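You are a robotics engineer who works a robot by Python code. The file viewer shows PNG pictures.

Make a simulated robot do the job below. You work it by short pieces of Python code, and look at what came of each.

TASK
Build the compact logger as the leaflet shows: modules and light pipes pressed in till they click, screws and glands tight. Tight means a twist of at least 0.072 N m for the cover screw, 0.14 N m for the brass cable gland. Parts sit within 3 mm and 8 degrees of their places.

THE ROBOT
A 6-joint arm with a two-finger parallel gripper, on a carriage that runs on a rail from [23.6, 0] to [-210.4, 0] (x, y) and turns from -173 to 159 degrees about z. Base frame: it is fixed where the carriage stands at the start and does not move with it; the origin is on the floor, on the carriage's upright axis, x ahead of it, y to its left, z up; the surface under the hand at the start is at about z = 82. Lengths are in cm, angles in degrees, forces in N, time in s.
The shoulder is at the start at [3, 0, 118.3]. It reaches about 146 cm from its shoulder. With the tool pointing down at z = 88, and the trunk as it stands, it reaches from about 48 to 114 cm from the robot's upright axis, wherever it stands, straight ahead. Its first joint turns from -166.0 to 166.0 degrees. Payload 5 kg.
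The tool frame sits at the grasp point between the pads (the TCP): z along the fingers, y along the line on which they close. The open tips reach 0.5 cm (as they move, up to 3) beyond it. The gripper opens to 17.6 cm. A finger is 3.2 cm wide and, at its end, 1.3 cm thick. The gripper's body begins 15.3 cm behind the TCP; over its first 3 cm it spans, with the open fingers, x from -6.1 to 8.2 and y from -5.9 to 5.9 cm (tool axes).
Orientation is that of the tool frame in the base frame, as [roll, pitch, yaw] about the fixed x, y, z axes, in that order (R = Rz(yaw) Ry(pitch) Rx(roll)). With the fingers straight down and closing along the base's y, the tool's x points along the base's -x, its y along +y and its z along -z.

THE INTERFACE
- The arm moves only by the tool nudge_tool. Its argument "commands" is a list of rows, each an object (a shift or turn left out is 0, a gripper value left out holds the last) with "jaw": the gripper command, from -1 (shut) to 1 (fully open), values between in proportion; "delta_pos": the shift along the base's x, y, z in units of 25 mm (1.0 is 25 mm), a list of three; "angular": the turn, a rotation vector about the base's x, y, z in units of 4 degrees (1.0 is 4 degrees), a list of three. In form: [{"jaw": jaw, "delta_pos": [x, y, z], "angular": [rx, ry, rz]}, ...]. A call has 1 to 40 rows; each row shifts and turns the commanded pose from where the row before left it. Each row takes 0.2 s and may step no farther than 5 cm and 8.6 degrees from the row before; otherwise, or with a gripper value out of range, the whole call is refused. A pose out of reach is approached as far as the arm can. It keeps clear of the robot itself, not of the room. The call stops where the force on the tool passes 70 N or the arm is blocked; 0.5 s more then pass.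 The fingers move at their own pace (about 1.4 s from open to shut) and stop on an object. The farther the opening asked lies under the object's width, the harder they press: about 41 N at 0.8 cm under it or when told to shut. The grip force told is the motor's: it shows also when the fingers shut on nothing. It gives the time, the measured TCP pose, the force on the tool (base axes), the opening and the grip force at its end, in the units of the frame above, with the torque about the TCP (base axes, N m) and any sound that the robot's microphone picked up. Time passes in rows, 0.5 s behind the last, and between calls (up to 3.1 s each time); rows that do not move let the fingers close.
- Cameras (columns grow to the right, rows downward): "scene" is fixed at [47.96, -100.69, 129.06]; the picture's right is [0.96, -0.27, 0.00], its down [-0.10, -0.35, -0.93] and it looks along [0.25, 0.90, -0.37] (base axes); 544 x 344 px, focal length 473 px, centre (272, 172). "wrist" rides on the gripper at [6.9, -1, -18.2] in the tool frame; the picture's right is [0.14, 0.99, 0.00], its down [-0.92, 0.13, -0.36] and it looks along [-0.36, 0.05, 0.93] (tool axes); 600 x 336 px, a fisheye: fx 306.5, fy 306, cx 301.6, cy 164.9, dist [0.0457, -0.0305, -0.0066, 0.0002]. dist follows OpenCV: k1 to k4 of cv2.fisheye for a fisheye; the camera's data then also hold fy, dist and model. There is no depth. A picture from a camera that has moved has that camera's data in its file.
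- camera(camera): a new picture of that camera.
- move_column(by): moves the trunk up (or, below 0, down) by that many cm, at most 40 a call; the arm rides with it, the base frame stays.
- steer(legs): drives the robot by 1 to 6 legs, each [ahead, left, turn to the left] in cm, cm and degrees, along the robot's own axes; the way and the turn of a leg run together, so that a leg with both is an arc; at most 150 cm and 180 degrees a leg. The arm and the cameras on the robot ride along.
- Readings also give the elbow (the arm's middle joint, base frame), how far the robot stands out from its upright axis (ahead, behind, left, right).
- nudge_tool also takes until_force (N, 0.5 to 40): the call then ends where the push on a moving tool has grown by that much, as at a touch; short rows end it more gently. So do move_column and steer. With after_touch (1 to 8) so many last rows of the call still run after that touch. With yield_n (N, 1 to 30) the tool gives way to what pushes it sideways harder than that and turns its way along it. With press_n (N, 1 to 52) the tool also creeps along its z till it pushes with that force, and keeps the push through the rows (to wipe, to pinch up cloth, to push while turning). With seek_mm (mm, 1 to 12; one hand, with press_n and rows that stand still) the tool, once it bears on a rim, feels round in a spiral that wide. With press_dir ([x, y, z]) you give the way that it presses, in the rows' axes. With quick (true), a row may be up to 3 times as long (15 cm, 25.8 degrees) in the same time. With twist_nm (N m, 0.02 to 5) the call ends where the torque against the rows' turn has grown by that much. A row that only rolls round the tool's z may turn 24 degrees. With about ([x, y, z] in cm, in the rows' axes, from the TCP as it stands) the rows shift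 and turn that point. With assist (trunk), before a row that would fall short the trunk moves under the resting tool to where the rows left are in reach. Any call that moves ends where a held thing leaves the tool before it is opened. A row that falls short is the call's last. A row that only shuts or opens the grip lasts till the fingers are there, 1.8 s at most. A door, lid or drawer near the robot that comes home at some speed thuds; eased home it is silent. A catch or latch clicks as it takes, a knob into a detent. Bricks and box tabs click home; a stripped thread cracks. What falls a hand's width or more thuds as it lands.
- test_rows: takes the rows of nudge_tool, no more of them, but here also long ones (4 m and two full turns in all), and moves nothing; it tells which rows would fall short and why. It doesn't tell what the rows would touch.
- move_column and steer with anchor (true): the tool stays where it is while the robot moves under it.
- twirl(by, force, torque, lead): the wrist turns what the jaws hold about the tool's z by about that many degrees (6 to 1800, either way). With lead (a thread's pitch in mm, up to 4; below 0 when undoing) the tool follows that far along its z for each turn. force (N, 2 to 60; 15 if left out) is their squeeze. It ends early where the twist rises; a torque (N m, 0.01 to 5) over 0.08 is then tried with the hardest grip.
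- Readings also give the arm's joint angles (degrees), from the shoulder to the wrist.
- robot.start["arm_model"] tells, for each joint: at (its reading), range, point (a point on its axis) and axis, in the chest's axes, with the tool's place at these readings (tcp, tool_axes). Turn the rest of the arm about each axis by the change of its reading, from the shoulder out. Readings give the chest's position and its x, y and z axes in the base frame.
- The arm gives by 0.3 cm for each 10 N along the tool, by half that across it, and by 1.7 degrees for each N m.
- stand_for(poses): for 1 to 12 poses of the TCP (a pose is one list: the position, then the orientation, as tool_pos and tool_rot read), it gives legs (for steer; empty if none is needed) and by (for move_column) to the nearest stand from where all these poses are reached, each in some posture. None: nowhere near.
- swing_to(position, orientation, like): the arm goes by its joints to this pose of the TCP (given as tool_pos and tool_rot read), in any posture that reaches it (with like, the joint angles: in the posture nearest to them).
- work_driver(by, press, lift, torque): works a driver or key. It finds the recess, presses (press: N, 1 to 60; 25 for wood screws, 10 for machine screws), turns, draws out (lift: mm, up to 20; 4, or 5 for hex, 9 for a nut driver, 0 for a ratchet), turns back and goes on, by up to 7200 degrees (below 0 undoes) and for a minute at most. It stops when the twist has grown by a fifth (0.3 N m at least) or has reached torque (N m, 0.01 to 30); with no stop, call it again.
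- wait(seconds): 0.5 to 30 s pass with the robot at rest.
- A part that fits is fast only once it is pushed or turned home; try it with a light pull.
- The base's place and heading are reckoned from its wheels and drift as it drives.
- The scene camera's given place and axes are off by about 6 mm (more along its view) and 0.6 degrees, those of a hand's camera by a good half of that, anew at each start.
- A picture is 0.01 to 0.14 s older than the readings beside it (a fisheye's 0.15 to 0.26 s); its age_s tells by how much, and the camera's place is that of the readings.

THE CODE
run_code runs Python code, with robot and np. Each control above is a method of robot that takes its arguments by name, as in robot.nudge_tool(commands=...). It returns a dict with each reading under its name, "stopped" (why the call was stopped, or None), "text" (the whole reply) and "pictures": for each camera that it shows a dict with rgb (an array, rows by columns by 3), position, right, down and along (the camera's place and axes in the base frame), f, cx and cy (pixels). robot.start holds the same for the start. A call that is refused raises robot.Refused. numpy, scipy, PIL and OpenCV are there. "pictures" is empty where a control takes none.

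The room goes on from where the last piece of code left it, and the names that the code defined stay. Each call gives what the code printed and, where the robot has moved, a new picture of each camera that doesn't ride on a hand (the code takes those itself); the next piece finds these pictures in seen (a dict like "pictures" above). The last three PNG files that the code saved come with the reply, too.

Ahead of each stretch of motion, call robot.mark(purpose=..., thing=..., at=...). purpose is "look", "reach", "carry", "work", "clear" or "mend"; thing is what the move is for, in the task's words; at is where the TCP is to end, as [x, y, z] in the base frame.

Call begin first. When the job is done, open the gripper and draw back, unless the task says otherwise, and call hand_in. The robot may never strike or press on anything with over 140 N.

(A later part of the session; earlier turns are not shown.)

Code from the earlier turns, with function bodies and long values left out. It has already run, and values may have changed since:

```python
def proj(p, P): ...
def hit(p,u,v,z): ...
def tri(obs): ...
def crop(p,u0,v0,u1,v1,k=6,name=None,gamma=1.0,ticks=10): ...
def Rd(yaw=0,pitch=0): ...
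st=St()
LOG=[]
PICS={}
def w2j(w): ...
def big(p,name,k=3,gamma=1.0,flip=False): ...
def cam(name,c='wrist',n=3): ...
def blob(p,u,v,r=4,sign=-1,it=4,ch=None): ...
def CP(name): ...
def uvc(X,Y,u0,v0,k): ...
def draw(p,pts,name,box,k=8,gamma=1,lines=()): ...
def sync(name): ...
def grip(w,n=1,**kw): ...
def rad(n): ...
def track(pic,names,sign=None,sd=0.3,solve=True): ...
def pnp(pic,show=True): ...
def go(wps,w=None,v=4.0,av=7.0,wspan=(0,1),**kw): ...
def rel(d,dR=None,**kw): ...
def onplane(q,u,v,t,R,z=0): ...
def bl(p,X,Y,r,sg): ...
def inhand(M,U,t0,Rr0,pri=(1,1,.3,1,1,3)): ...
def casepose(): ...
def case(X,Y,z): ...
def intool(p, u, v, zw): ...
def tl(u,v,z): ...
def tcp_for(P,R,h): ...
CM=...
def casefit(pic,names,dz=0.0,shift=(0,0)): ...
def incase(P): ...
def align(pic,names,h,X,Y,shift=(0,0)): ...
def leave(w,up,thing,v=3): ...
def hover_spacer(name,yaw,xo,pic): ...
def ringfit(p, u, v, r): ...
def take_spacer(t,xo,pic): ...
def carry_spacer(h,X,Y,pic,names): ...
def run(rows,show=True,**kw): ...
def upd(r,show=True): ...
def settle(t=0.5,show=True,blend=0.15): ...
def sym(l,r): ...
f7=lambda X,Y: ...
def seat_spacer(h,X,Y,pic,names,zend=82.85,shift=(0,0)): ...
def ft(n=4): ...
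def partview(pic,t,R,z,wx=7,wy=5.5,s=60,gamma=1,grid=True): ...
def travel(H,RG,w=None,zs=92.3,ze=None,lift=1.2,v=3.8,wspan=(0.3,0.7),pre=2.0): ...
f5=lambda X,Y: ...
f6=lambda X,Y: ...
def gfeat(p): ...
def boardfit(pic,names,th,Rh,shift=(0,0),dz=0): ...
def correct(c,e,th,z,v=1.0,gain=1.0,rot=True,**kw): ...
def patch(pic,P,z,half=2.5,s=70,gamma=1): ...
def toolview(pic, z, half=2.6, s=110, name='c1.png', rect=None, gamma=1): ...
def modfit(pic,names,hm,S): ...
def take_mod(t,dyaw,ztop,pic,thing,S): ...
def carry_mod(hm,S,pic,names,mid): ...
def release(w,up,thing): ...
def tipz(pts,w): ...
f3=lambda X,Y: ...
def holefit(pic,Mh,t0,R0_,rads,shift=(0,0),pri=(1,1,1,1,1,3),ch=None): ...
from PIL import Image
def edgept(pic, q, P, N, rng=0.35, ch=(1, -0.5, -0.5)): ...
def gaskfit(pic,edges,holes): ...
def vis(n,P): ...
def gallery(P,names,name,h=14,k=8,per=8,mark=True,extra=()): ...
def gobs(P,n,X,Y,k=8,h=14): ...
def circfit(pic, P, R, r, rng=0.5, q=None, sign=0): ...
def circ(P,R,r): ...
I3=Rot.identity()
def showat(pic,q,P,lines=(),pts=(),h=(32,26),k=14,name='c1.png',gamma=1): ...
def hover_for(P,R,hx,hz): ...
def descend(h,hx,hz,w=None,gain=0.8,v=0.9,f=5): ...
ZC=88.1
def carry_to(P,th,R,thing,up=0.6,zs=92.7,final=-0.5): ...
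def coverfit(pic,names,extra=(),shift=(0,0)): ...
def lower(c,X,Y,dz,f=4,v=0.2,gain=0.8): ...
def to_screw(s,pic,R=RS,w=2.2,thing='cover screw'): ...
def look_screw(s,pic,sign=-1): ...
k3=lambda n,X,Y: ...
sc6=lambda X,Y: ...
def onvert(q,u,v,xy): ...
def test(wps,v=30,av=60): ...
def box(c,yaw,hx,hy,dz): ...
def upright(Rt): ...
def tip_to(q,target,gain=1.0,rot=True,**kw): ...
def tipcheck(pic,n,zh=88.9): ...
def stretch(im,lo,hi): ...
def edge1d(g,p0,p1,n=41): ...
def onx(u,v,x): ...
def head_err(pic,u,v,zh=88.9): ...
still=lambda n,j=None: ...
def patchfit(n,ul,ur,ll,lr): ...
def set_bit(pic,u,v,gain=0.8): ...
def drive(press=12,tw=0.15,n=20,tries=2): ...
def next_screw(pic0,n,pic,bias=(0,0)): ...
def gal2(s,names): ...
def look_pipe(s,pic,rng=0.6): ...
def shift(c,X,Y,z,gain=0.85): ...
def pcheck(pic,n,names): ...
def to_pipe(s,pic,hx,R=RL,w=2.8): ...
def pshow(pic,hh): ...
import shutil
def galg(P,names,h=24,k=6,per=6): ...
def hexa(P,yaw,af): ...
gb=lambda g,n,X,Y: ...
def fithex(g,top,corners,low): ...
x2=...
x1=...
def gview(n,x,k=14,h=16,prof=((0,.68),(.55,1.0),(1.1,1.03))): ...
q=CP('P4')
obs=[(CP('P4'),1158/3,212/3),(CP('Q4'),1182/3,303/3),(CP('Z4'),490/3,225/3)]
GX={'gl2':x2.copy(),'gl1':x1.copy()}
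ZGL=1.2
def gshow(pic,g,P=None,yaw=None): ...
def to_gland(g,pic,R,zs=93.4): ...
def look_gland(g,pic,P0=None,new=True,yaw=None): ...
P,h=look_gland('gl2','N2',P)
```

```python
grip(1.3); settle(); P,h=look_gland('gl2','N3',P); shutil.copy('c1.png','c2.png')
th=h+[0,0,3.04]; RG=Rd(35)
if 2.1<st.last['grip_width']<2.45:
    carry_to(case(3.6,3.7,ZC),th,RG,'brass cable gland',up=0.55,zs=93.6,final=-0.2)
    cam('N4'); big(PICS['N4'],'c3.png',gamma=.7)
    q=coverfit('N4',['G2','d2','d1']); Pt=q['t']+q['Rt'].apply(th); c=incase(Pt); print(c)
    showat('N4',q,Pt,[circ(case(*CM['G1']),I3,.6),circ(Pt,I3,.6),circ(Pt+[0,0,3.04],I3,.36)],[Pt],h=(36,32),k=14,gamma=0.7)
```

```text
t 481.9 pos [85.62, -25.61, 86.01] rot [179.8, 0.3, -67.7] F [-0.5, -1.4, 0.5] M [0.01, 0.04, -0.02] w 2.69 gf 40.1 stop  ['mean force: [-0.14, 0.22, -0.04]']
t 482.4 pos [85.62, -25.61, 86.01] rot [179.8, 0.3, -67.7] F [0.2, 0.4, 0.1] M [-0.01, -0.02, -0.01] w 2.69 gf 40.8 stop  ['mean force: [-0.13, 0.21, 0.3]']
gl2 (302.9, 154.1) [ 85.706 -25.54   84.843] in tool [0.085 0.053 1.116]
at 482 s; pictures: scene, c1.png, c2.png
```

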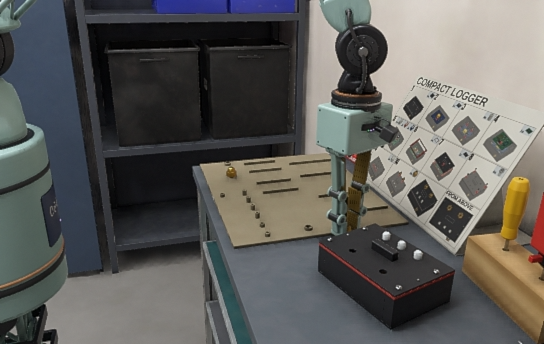

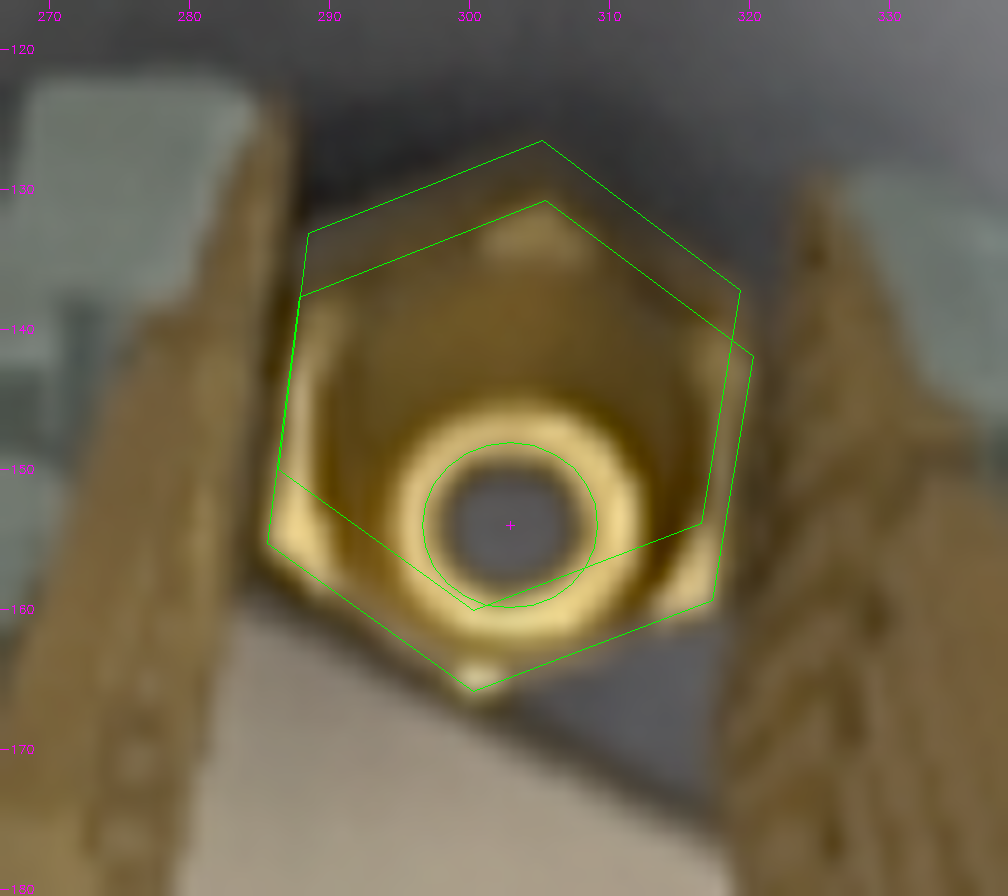

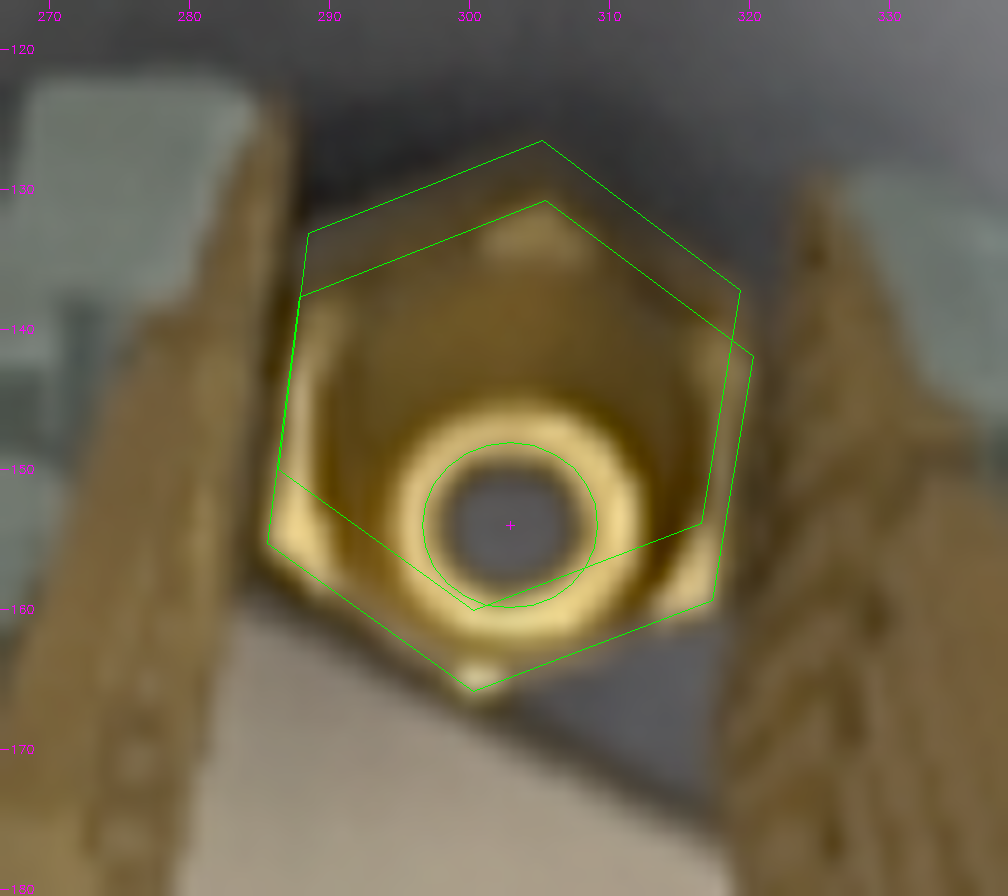

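```python
carry_to(case(3.6,3.7,ZC),th,RG,'brass cable gland',up=0.55,zs=93.6,final=-0.2)
cam('N4'); big(PICS['N4'],'c3.png',gamma=.7)
q=coverfit('N4',['G2','d2','d1']); Pt=q['t']+q['Rt'].apply(th); c=incase(Pt); print(c)
showat('N4',q,Pt,[circ(case(*CM['G1']),I3,.6),circ(Pt,I3,.6),circ(Pt+[0,0,3.04],I3,.36)],[Pt],h=(36,32),k=14,gamma=0.7)
```

```text
t 487.0 pos [80.13, -39.77, 92.81] rot [179.9, 0.1, -144.7] F [-0.3, 0.2, -0.7] M [-0.02, -0.03, 0.03] w 2.69 gf 40.7 stop  ['mean force: [0.04, 0.05, -0.62]']
N4 dp [-0.035  0.022  0.027 -0.011 -0.008  0.03 ] res {'G2': [0.1, -0.2], 'd2': [-0.7, 0.5], 'd1': [0.1, 0.1]}
[ 3.646  3.668 88.701]
at 487 s; pictures: scene, c3.png, c1.png
```

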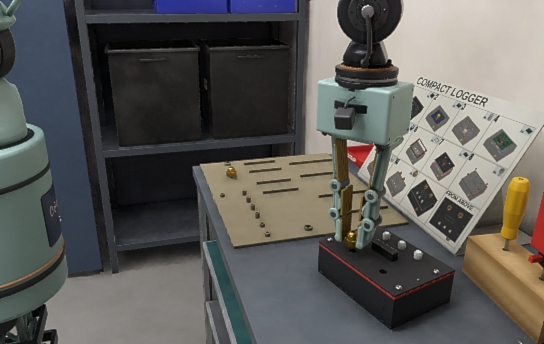

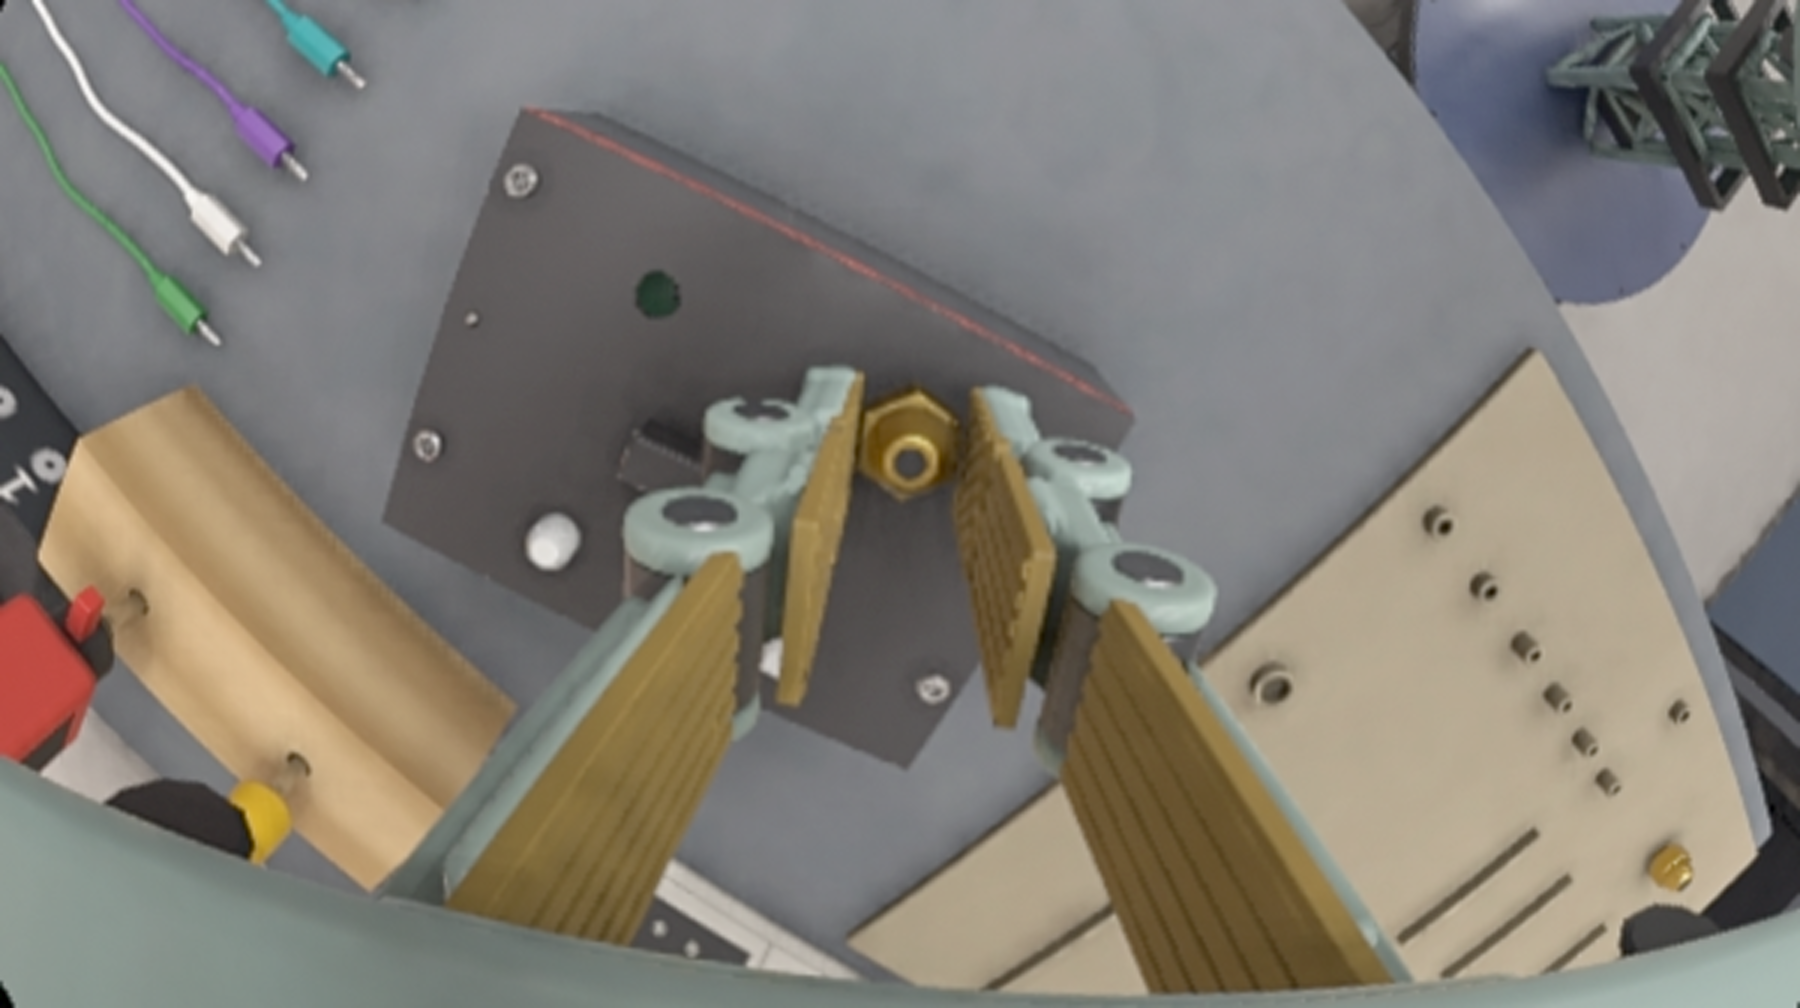

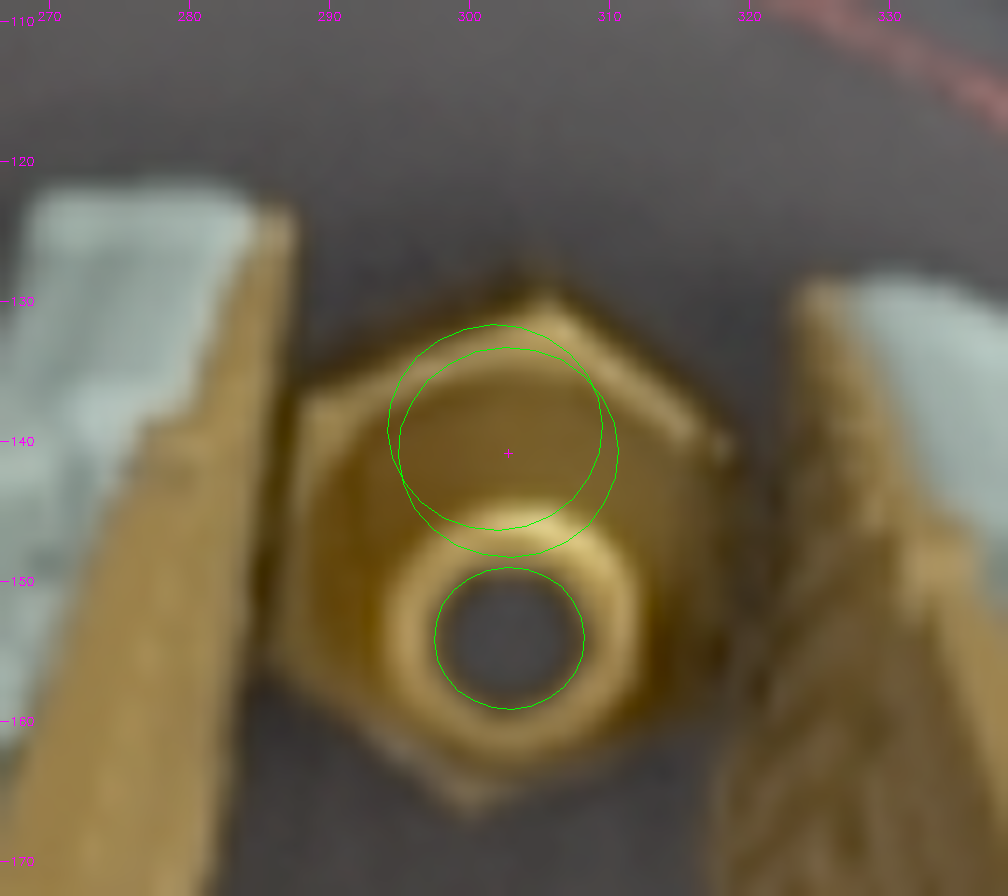

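```python
for i,n in enumerate(('h1','h2','h3','h4')): CM['s'+n[1]]=CM[n][:2]+(88.45,)
def sfeat(pic,names):
    q=CP(pic); out=[]
    for n in names:
        P,_=circfit(pic,case(*CM[n]),I3,0.43,0.3,sign=1); out.append((n,*proj(q,P)))
    return out
q=coverfit('N4',['G2','d2'],extra=sfeat('N4',['s2','s3','s4'])); Pt=q['t']+q['Rt'].apply(th); c=incase(Pt); print(c)
z0=st.pos[2]; lower(c,3.6,3.6,1.3,f=5,v=0.15,gain=0.7)
cam('N5'); q=coverfit('N5',['G2','d2'],extra=sfeat('N5',['s2','s3','s4'])); Pt=q['t']+q['Rt'].apply(th); c=incase(Pt); print(c)
crop(cam('N5s','scene',n=6),325,215,385,265,k=18,name='c1.png',gamma=.7)
```

```text
N4 dp [-0.029  0.023  0.01  -0.028 -0.013  0.187] res {'G2': [0.2, -0.4], 'd2': [-0.6, 0.1], 's2': [-0.0, -0.0], 's3': [-0.0, 0.1], 's4': [0.0, 0.2]}
[ 3.644  3.661 88.684]
t 488.9 pos [80.26, -39.7, 92.14] rot [179.8, 0.1, -144.7] F [-0.7, 0.0, -1.2] M [0.05, 0.01, 0.0] w 2.69 gf 40.4 stop stopped in row 7: the force on the tool changed by as much as was aske []
t 489.4 pos [80.26, -39.7, 92.14] rot [179.9, 0.1, -144.7] F [0.0, 0.9, -0.2] M [0.01, 0.02, 0.03] w 2.69 gf 40.5 stop  ['mean force: [-0.07, 0.23, 0.12]']
N5 dp [-0.064 -0.015 -0.101 -0.029  0.003  0.106] res {'G2': [0.4, -0.7], 'd2': [-0.9, 0.1], 's2': [-0.1, -0.2], 's3': [0.0, 0.2], 's4': [0.0, 0.2]}
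[ 3.594  3.591 87.924]
at 489 s; pictures: scene, c1.png
```

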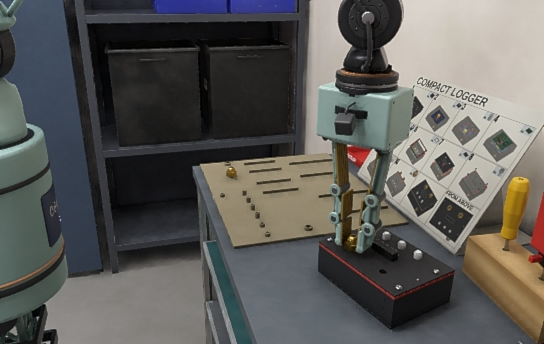

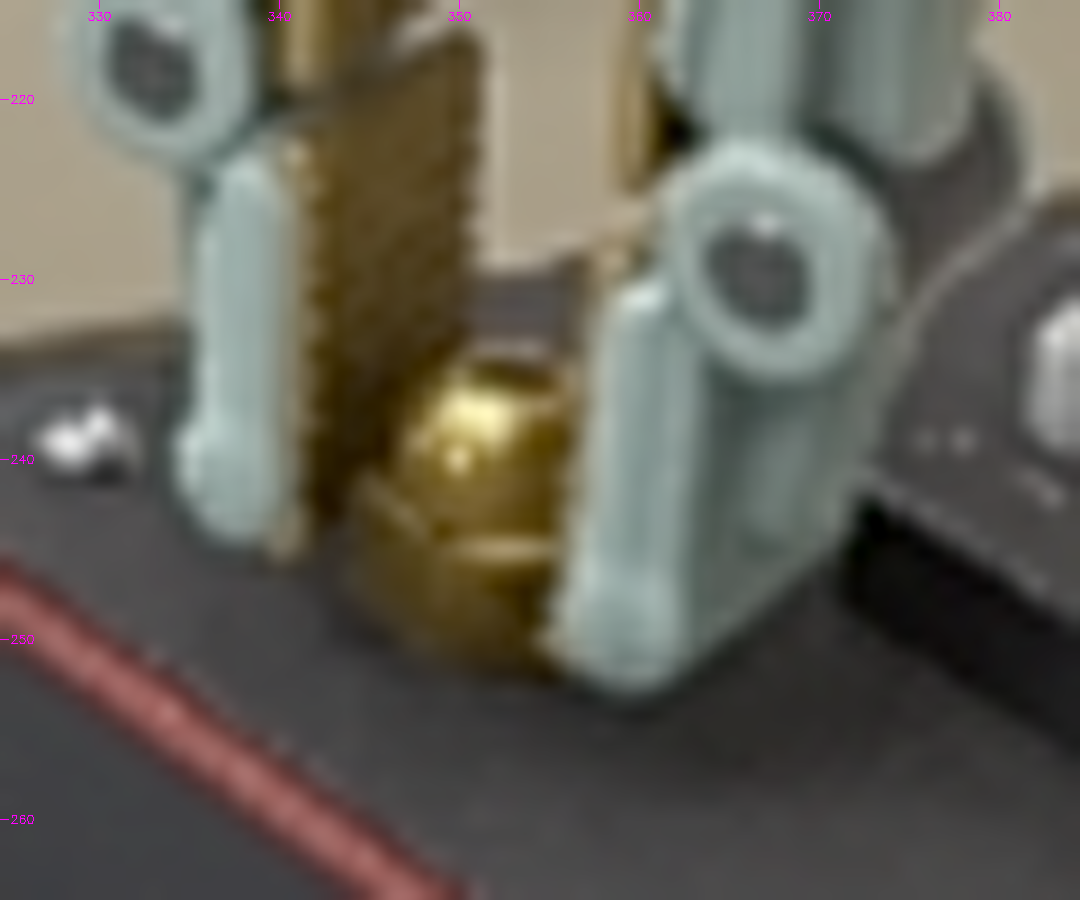

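```python
robot.mark(purpose='work',thing='brass cable gland',at=(st.pos-[0,0,0.1]).tolist())
ab=st.R.apply([h[0],0.0,0]); ab[2]=0; z0=st.pos[2]
rows=[dict(jaw=st.jaw,delta_pos=[0,0,0],angular=[0,0,a/4]) for a in (0,0,-6,-12,-15,-15,-15,-15,-11,-6,0)]
r=run(rows,press_n=5,about=ab.tolist(),twist_nm=0.15); st.cR=st.R; print('sank',z0-st.pos[2])
cam('N6'); q=CP('N6'); print(incase(q['t']+q['Rt'].apply(th)))
z1=st.pos[2]; r=rel([0,0,0.45],v=0.1,until_force=8); print('rose',st.pos[2]-z1)
```

```text
t 492.0 pos [80.18, -39.93, 92.1] rot [180.0, 0.0, 120.2] F [-0.9, -0.5, 5.3] M [0.0, 0.0, 0.05] w 2.69 gf 40.4 stop  []
sank 0.04000000000000625
[ 3.516  3.63  87.882]
t 494.0 pos [80.19, -39.94, 92.1] rot [180.0, 0.0, 120.3] F [0.3, 0.6, -0.2] M [-0.01, 0.05, 0.01] w 2.69 gf 40.5 stop stopped in row 7: the force on the tool changed by as much as was aske []
rose 0.0
at 494 s; pictures: scene
```

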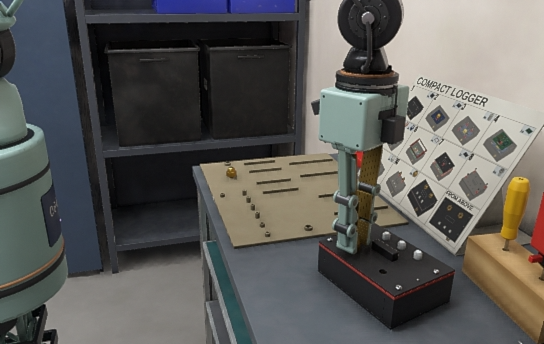

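```python
robot.mark(purpose='work',thing='brass cable gland',at=[float(st.pos[0]),float(st.pos[1]),92.7])
d=st.R.apply([0.085,0.01,0]); d[2]=0; st.cmd=st.pos.copy()
grip(3.5,show=False); go([(st.cmd+d+[0,0,1.2],st.cR)],v=0.7,show=False); settle()
P,h=look_gland('gl2','N7',case(3.6,3.6,90.95),yaw=52.5-77.5-95)
crop(cam('N7s','scene',n=6),325,215,385,265,k=18,name='c2.png',gamma=.7); print(st.last['text'])
```

```text
t 496.1 pos [80.07, -39.67, 93.41] rot [180.0, 0.0, 120.3] F [-0.4, -1.2, -0.4] M [-0.01, 0.0, 0.0] w 3.42 gf 0.2 stop  ['mean force: [-0.49, 0.3, -0.31]']
gl2 (300.9, 150.2) [ 80.062 -39.812  90.95 ] in tool [-0.102 -0.06   2.429]
t: 496.1
tool_pos: [80.07, -39.67, 93.41]
tool_rot: [180.0, 0.0, 120.3]
ft_force: [-0.4, -1.2, -0.4]
mean force: [-0.49, 0.3, -0.31]
moment: [-0.01, 0.0, 0.0]
grip_width: 3.42
grip_force: 0.2
joint angles: [32.6, 40.9, 0.0, 107.6, 0.0, 31.5, 27.3]
elbow: [56.38, -24.37, 164.44]
trunk travel left (down, up): [-15.0, 20.0]
robot x, y, heading: [14.47, 0.09, 0.2]
stands out: [72.9, 247.8, 35.2, 46.9]
chest position: [14.35, 0.11, 118.31]
chest axes: [[1.0, 0.0041, 0.0], [-0.0041, 1.0, 0.0], [0.0, 0.0, 1.0]]
at 496 s; pictures: scene, c1.png, c2.png
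```

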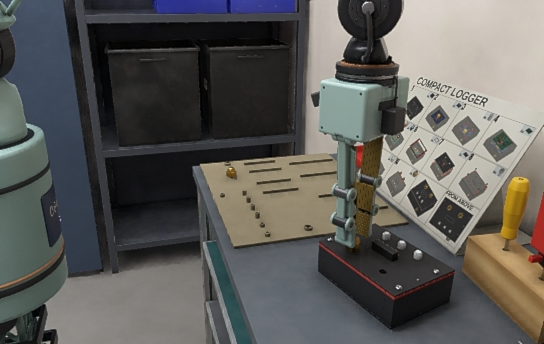

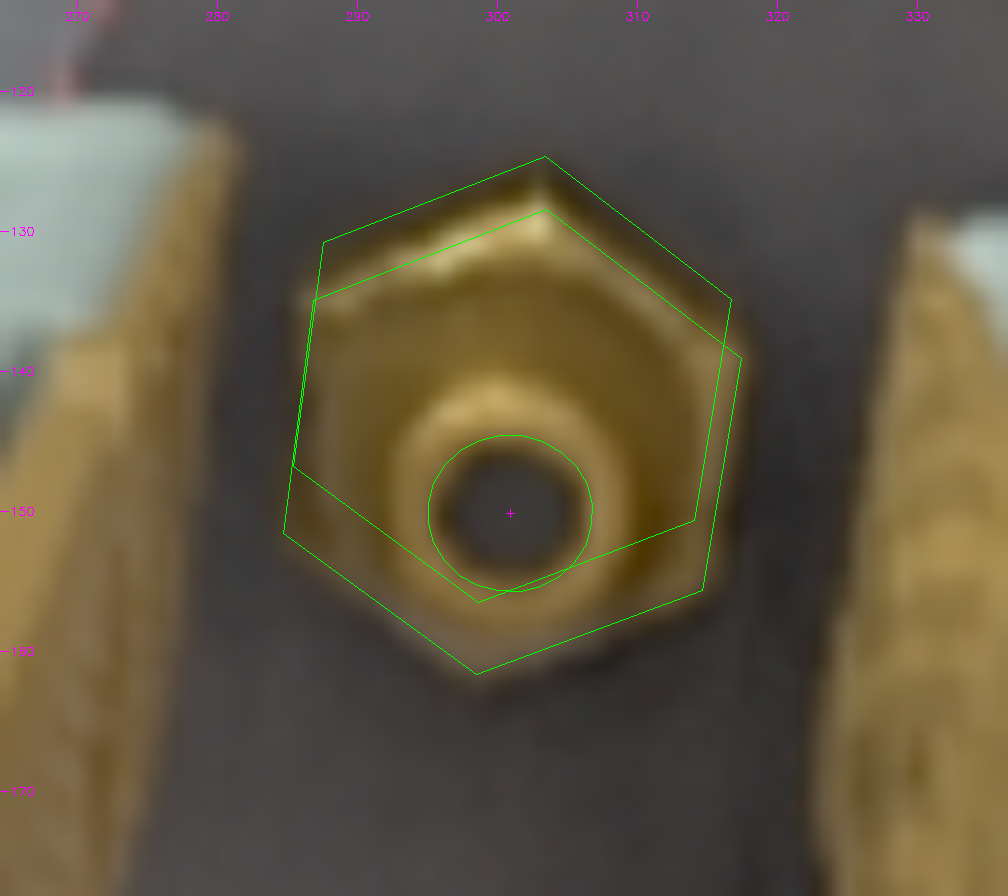

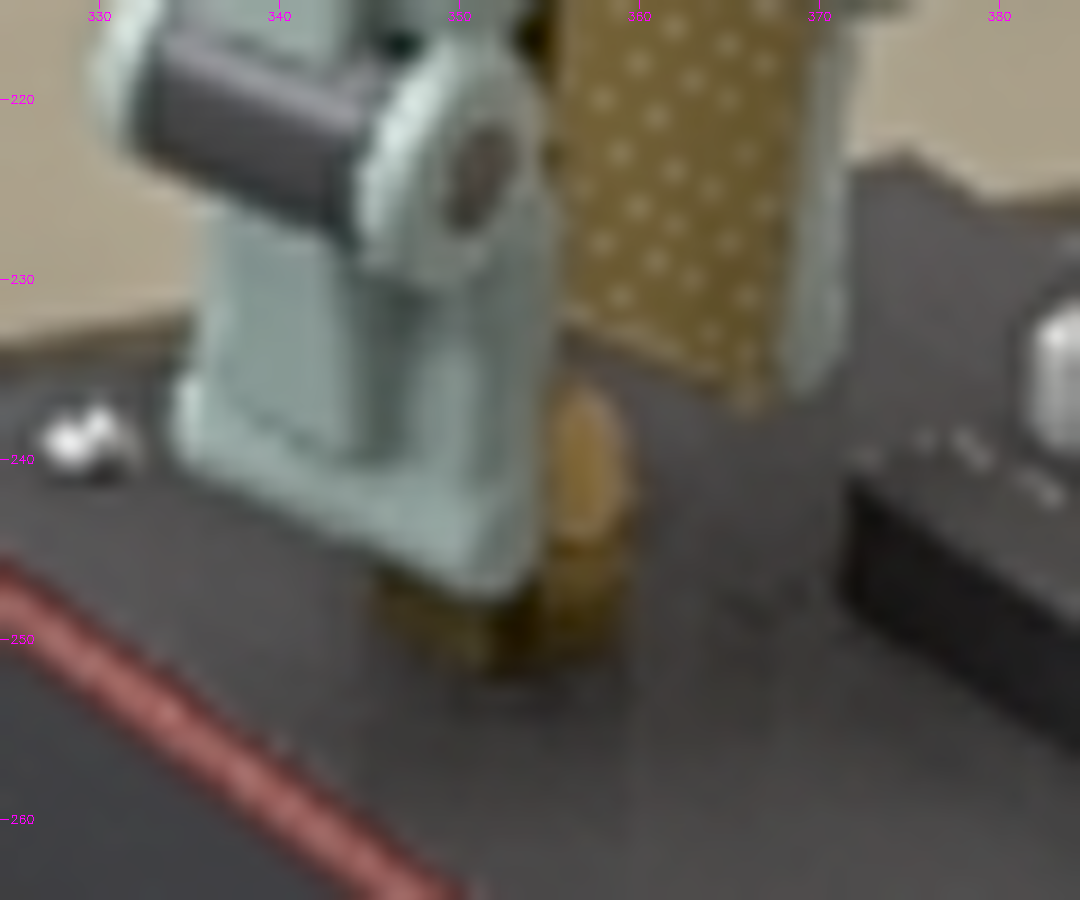

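```python
d=st.R.apply([-0.08,-0.07,0]); d[2]=-0.08
run([dict(jaw=w2j(3.0),delta_pos=(d/2.5).tolist(),angular=[0,0,0])],show=False); grip(1.3); settle()
P,h=look_gland('gl2','N8',P,yaw=52.5-77.5-95)
```

```text
t 498.2 pos [80.31, -39.89, 93.61] rot [-179.8, 0.0, 120.3] F [-2.2, 0.1, 7.0] M [0.0, 0.08, 0.01] w 1.14 gf 6.4 stop  ['mean force: [-1.76, -0.52, 3.91]']
t 498.7 pos [80.23, -39.87, 93.34] rot [-179.8, 0.0, 120.3] F [0.8, 0.0, -0.7] M [0.04, 0.0, 0.02] w 2.7 gf 0.0 stop  ['mean force: [-0.7, -1.35, 3.27]']
gl2 (301.0, 149.2) [ 80.055 -39.945  90.95 ] in tool [-0.015 -0.065  2.4  ]
at 499 s; pictures: scene, c1.png
```

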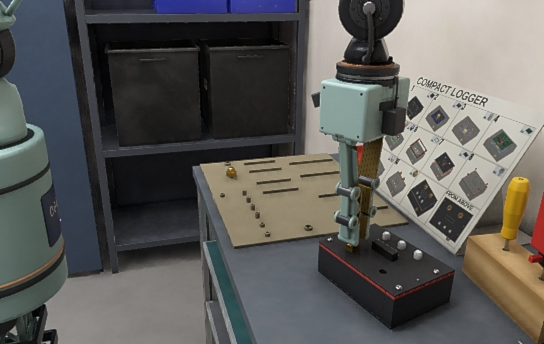

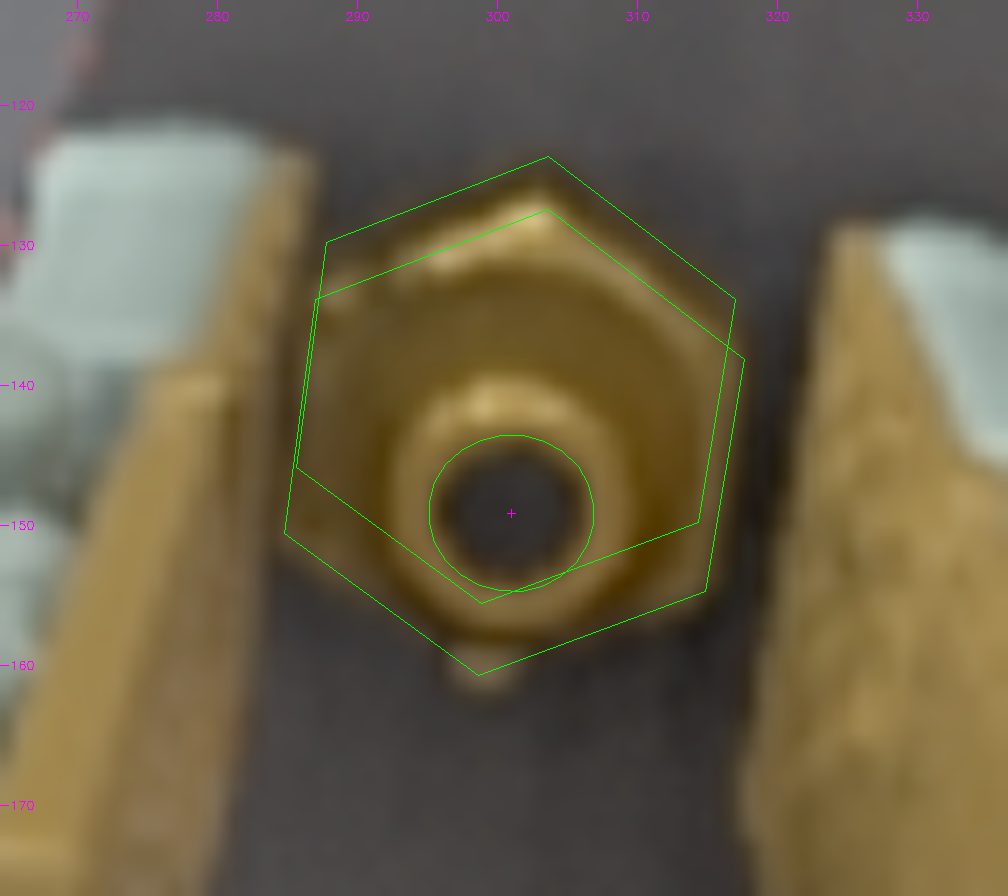

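```python
robot.mark(purpose='work',thing='brass cable gland',at=[80.17,-39.81,91.6])
st.cmd=st.pos.copy(); st.cR=st.R
grip(3.6,show=False)
go([(np.array([80.17,-39.81,92.8]),Rd(-12)),(np.array([80.17,-39.81,91.62]),Rd(35))],v=1,av=8,show=False); settle()
P,h=look_gland('gl2','N9',case(3.6,3.6,90.95),yaw=52.5-77.5-95)
crop(cam('N9s','scene',n=8),325,215,385,265,k=18,name='c2.png',gamma=.7)
```

```text
t 504.7 pos [79.96, -39.87, 91.59] rot [179.7, 0.2, -144.9] F [0.6, 0.0, 0.5] M [-0.03, -0.04, 0.01] w 3.6 gf 0.1 stop  ['mean force: [-0.02, 0.0, 0.37]']
gl2 (301.4, 159.2) [ 80.199 -39.82   90.95 ] in tool [-0.117 -0.019  0.634]
at 505 s; pictures: scene, c1.png, c2.png
```

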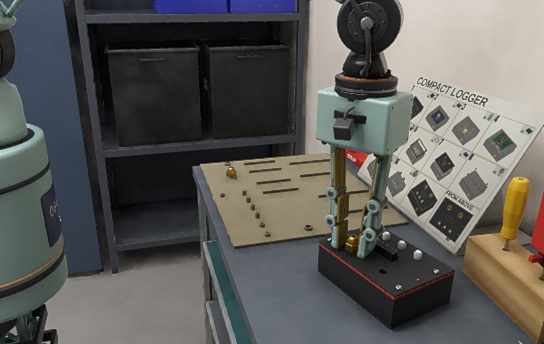

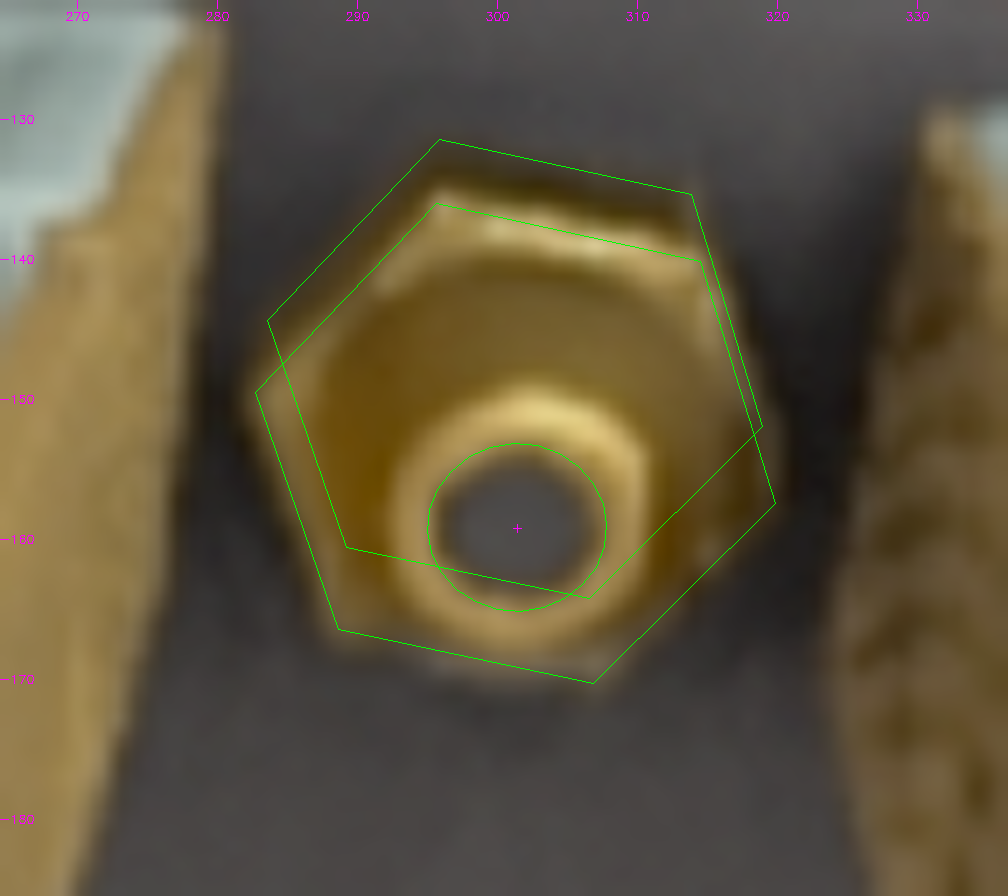

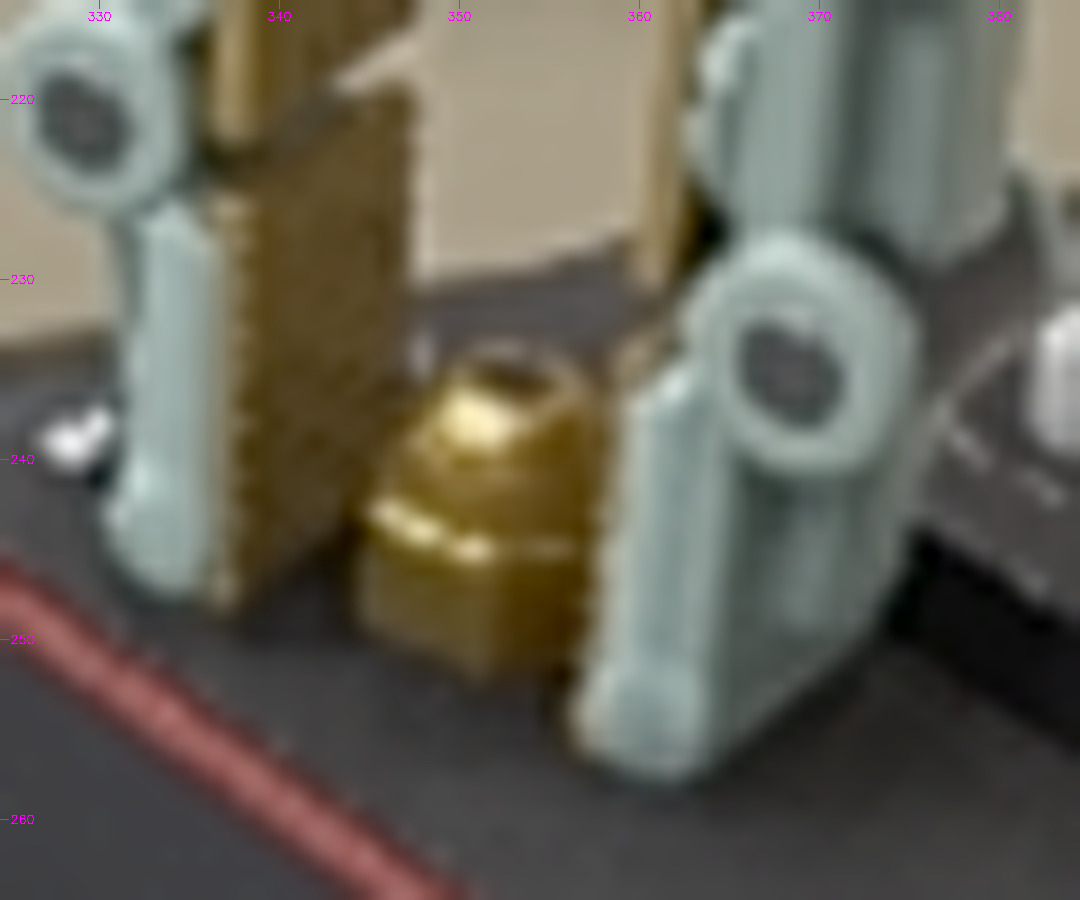

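```python
Image.fromarray(PICS['N9']['rgb']).resize((1200,672)).save('a.png')
crop(PICS['N9s'],305,195,425,295,k=9,name='b.png')
print(st.cR.as_euler('xyz',degrees=True))
for l in LOG[-14:]: print(l['t'],l['tool_pos'],l['tool_rot'],l['ft_force'],l['moment'],l['grip_width'],l['grip_force'],l['stopped'])
```

```text
[ 180.    0. -145.]
487.0 [80.13, -39.77, 92.81] [179.9, 0.1, -144.7] [-0.3, 0.2, -0.7] [-0.02, -0.03, 0.03] 2.69 40.7 None
488.9 [80.26, -39.7, 92.14] [179.8, 0.1, -144.7] [-0.7, 0.0, -1.2] [0.05, 0.01, 0.0] 2.69 40.4 stopped in row 7: the force on the tool changed by as much as was asked; the commanded pose now lies on the row's line, as far along as the tool got
489.4 [80.26, -39.7, 92.14] [179.9, 0.1, -144.7] [0.0, 0.9, -0.2] [0.01, 0.02, 0.03] 2.69 40.5 None
492.0 [80.18, -39.93, 92.1] [180.0, 0.0, 120.2] [-0.9, -0.5, 5.3] [0.0, 0.0, 0.05] 2.69 40.4 None
494.0 [80.19, -39.94, 92.1] [180.0, 0.0, 120.3] [0.3, 0.6, -0.2] [-0.01, 0.05, 0.01] 2.69 40.5 stopped in row 7: the force on the tool changed by as much as was asked; the commanded pose now lies on the row's line, as far along as the tool got
494.5 [80.2, -39.86, 92.12] [180.0, 0.0, 120.3] [0.5, -0.6, -0.4] [0.06, 0.0, -0.01] 3.42 0.1 None
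495.6 [80.07, -39.68, 93.42] [180.0, 0.0, 120.3] [-0.5, 0.1, 0.0] [0.0, 0.02, -0.02] 3.42 0.0 None
496.1 [80.07, -39.67, 93.41] [180.0, 0.0, 120.3] [-0.4, -1.2, -0.4] [-0.01, 0.0, 0.0] 3.42 0.2 None
496.6 [80.27, -39.92, 93.41] [180.0, 0.0, 120.3] [-0.4, 0.4, 0.2] [0.0, -0.04, 0.02] 2.95 0.1 None
498.2 [80.31, -39.89, 93.61] [-179.8, 0.0, 120.3] [-2.2, 0.1, 7.0] [0.0, 0.08, 0.01] 1.14 6.4 None
498.7 [80.23, -39.87, 93.34] [-179.8, 0.0, 120.3] [0.8, 0.0, -0.7] [0.04, 0.0, 0.02] 2.7 0.0 None
500.9 [80.12, -39.95, 93.7] [-179.8, 0.1, 120.3] [0.2, 0.4, -0.5] [0.02, -0.02, -0.01] 3.6 0.1 None
504.2 [79.94, -39.87, 91.56] [179.7, 0.2, -144.9] [0.7, 0.7, 0.8] [-0.02, -0.02, -0.02] 3.6 0.1 None
504.7 [79.96, -39.87, 91.59] [179.7, 0.2, -144.9] [0.6, 0.0, 0.5] [-0.03, -0.04, 0.01] 3.6 0.1 None
at 505 s; pictures: a.png, b.png
```

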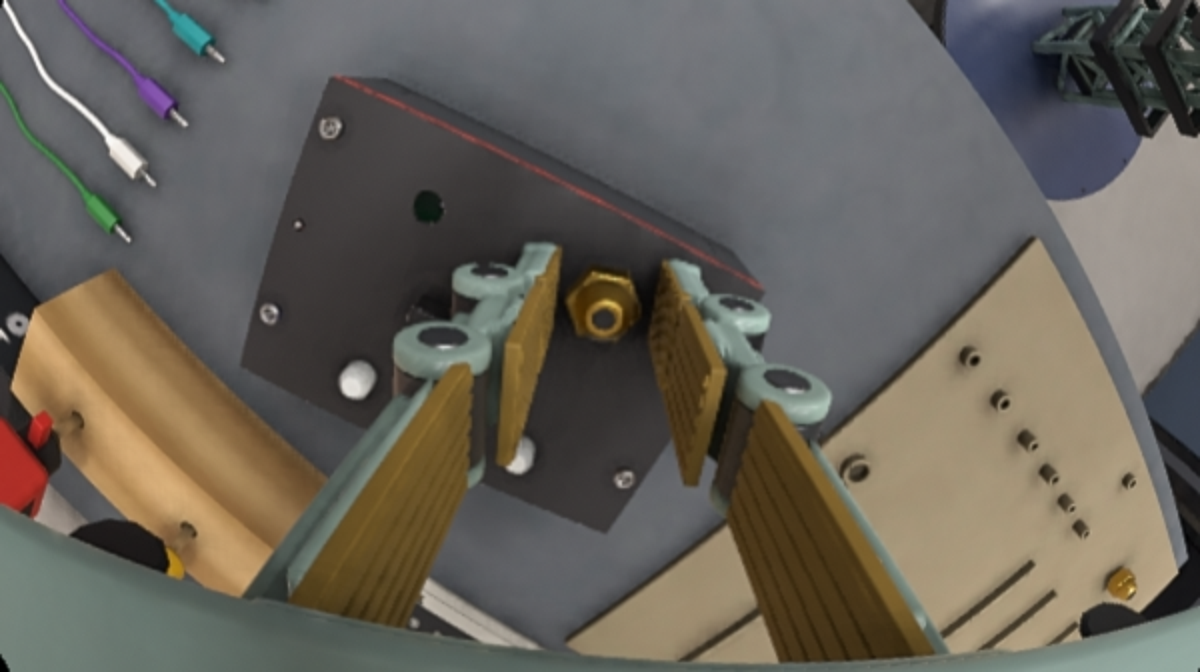

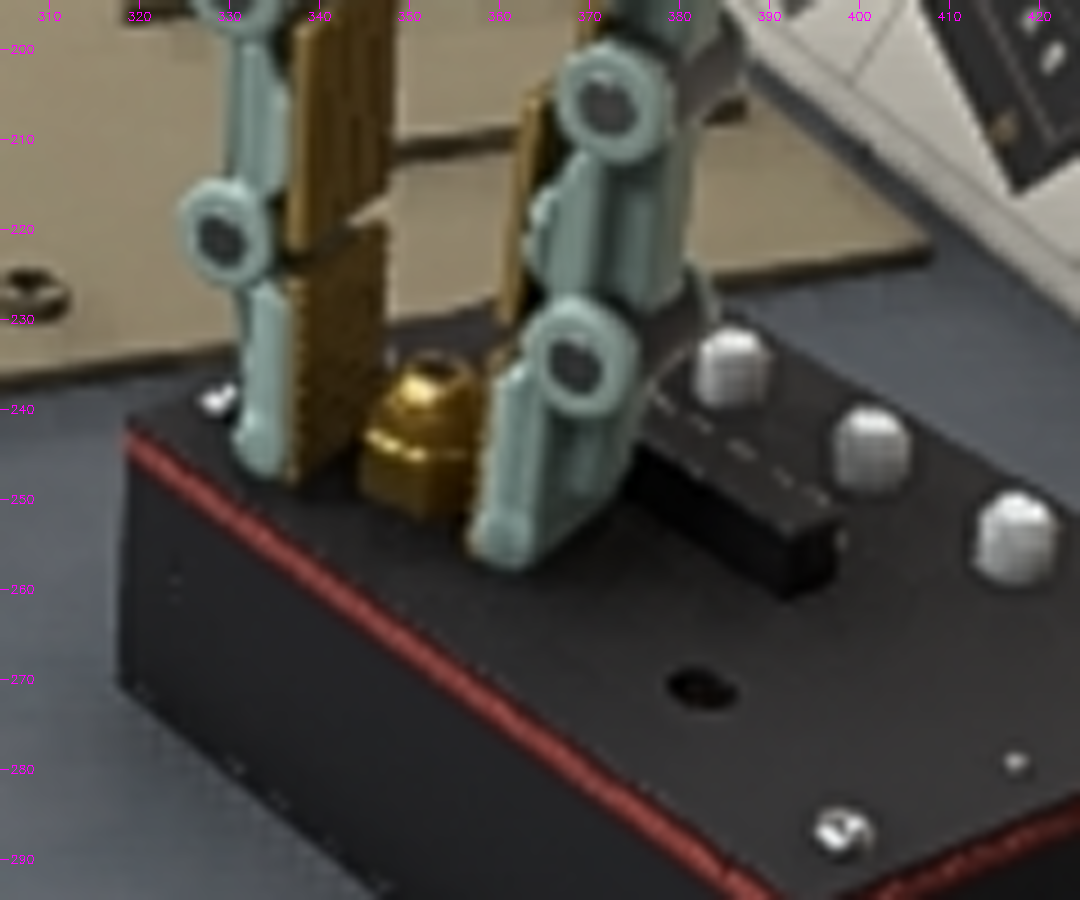

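```python
def psi(): return (st.R.as_euler('xyz',degrees=True)[2]+180+201)%360-201
def cpsi(): return (st.cR.as_euler('xyz',degrees=True)[2]+180+201)%360-201
def rollrows(steps,w,dz=0):
    tot=sum(abs(s) for s in steps)
    return [dict(jaw=w2j(w),delta_pos=[0,0,dz*abs(s)/tot/2.5],angular=[0,0,s/4]) for s in steps]
def turn_cw(steps=(10,20,24,24,15),w=2.25,tw=0.2):
    cmd=st.cmd.copy()
    r=run([dict(jaw=w2j(w),delta_pos=[0,0,0],angular=[0,0,0])]+rollrows([-s for s in steps],w),twist_nm=tw)
    if r['stopped']:
        print(r['stopped']); st.cmd=cmd; st.cR=Rd(psi())
    return r
def turn_back(p0,w=3.3):
    a=p0-cpsi(); f=np.array([10,20,24,24,15])/93 if a>70 else (np.array([.2,.32,.32,.16]) if a>30 else np.array([.6,.4]))
    return run([dict(jaw=w2j(w),delta_pos=[0,0,0],angular=[0,0,0])]+rollrows(list(f*a),w),show=False)
robot.mark(purpose='work',thing='brass cable gland',at=st.cmd.tolist())
for i in range(2):
    r=turn_cw()
    if r['stopped']: break
    turn_back(35)
settle(); cam('O1'); cam('O1s','scene')
a=crop(PICS['N9s'],325,215,385,265,k=12); b=crop(PICS['O1s'],325,215,385,265,k=12)
Image.fromarray(np.hstack([a,b])).save('a.png')
a=crop(PICS['N9'],262,115,342,195,k=9); b=crop(PICS['O1'],262,115,342,195,k=9)
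Image.fromarray(np.hstack([a,b])).save('b.png')
```

```text
t 507.0 pos [80.02, -39.79, 91.53] rot [179.9, 0.2, 156.3] F [-0.6, 1.7, 0.5] M [0.02, -0.01, 0.0] w 2.7 gf 15.3 stop stopped in row 6: the held thing left the tool; the commanded pose is  []
stopped in row 6: the held thing left the tool; the commanded pose is now the measured one
t 507.5 pos [80.02, -39.79, 91.53] rot [179.8, 0.2, 156.3] F [0.1, 0.8, -0.2] M [0.0, -0.02, -0.01] w 2.7 gf 15.7 stop  ['mean force: [0.75, 1.24, 0.24]']
at 508 s; pictures: scene, a.png, b.png
```

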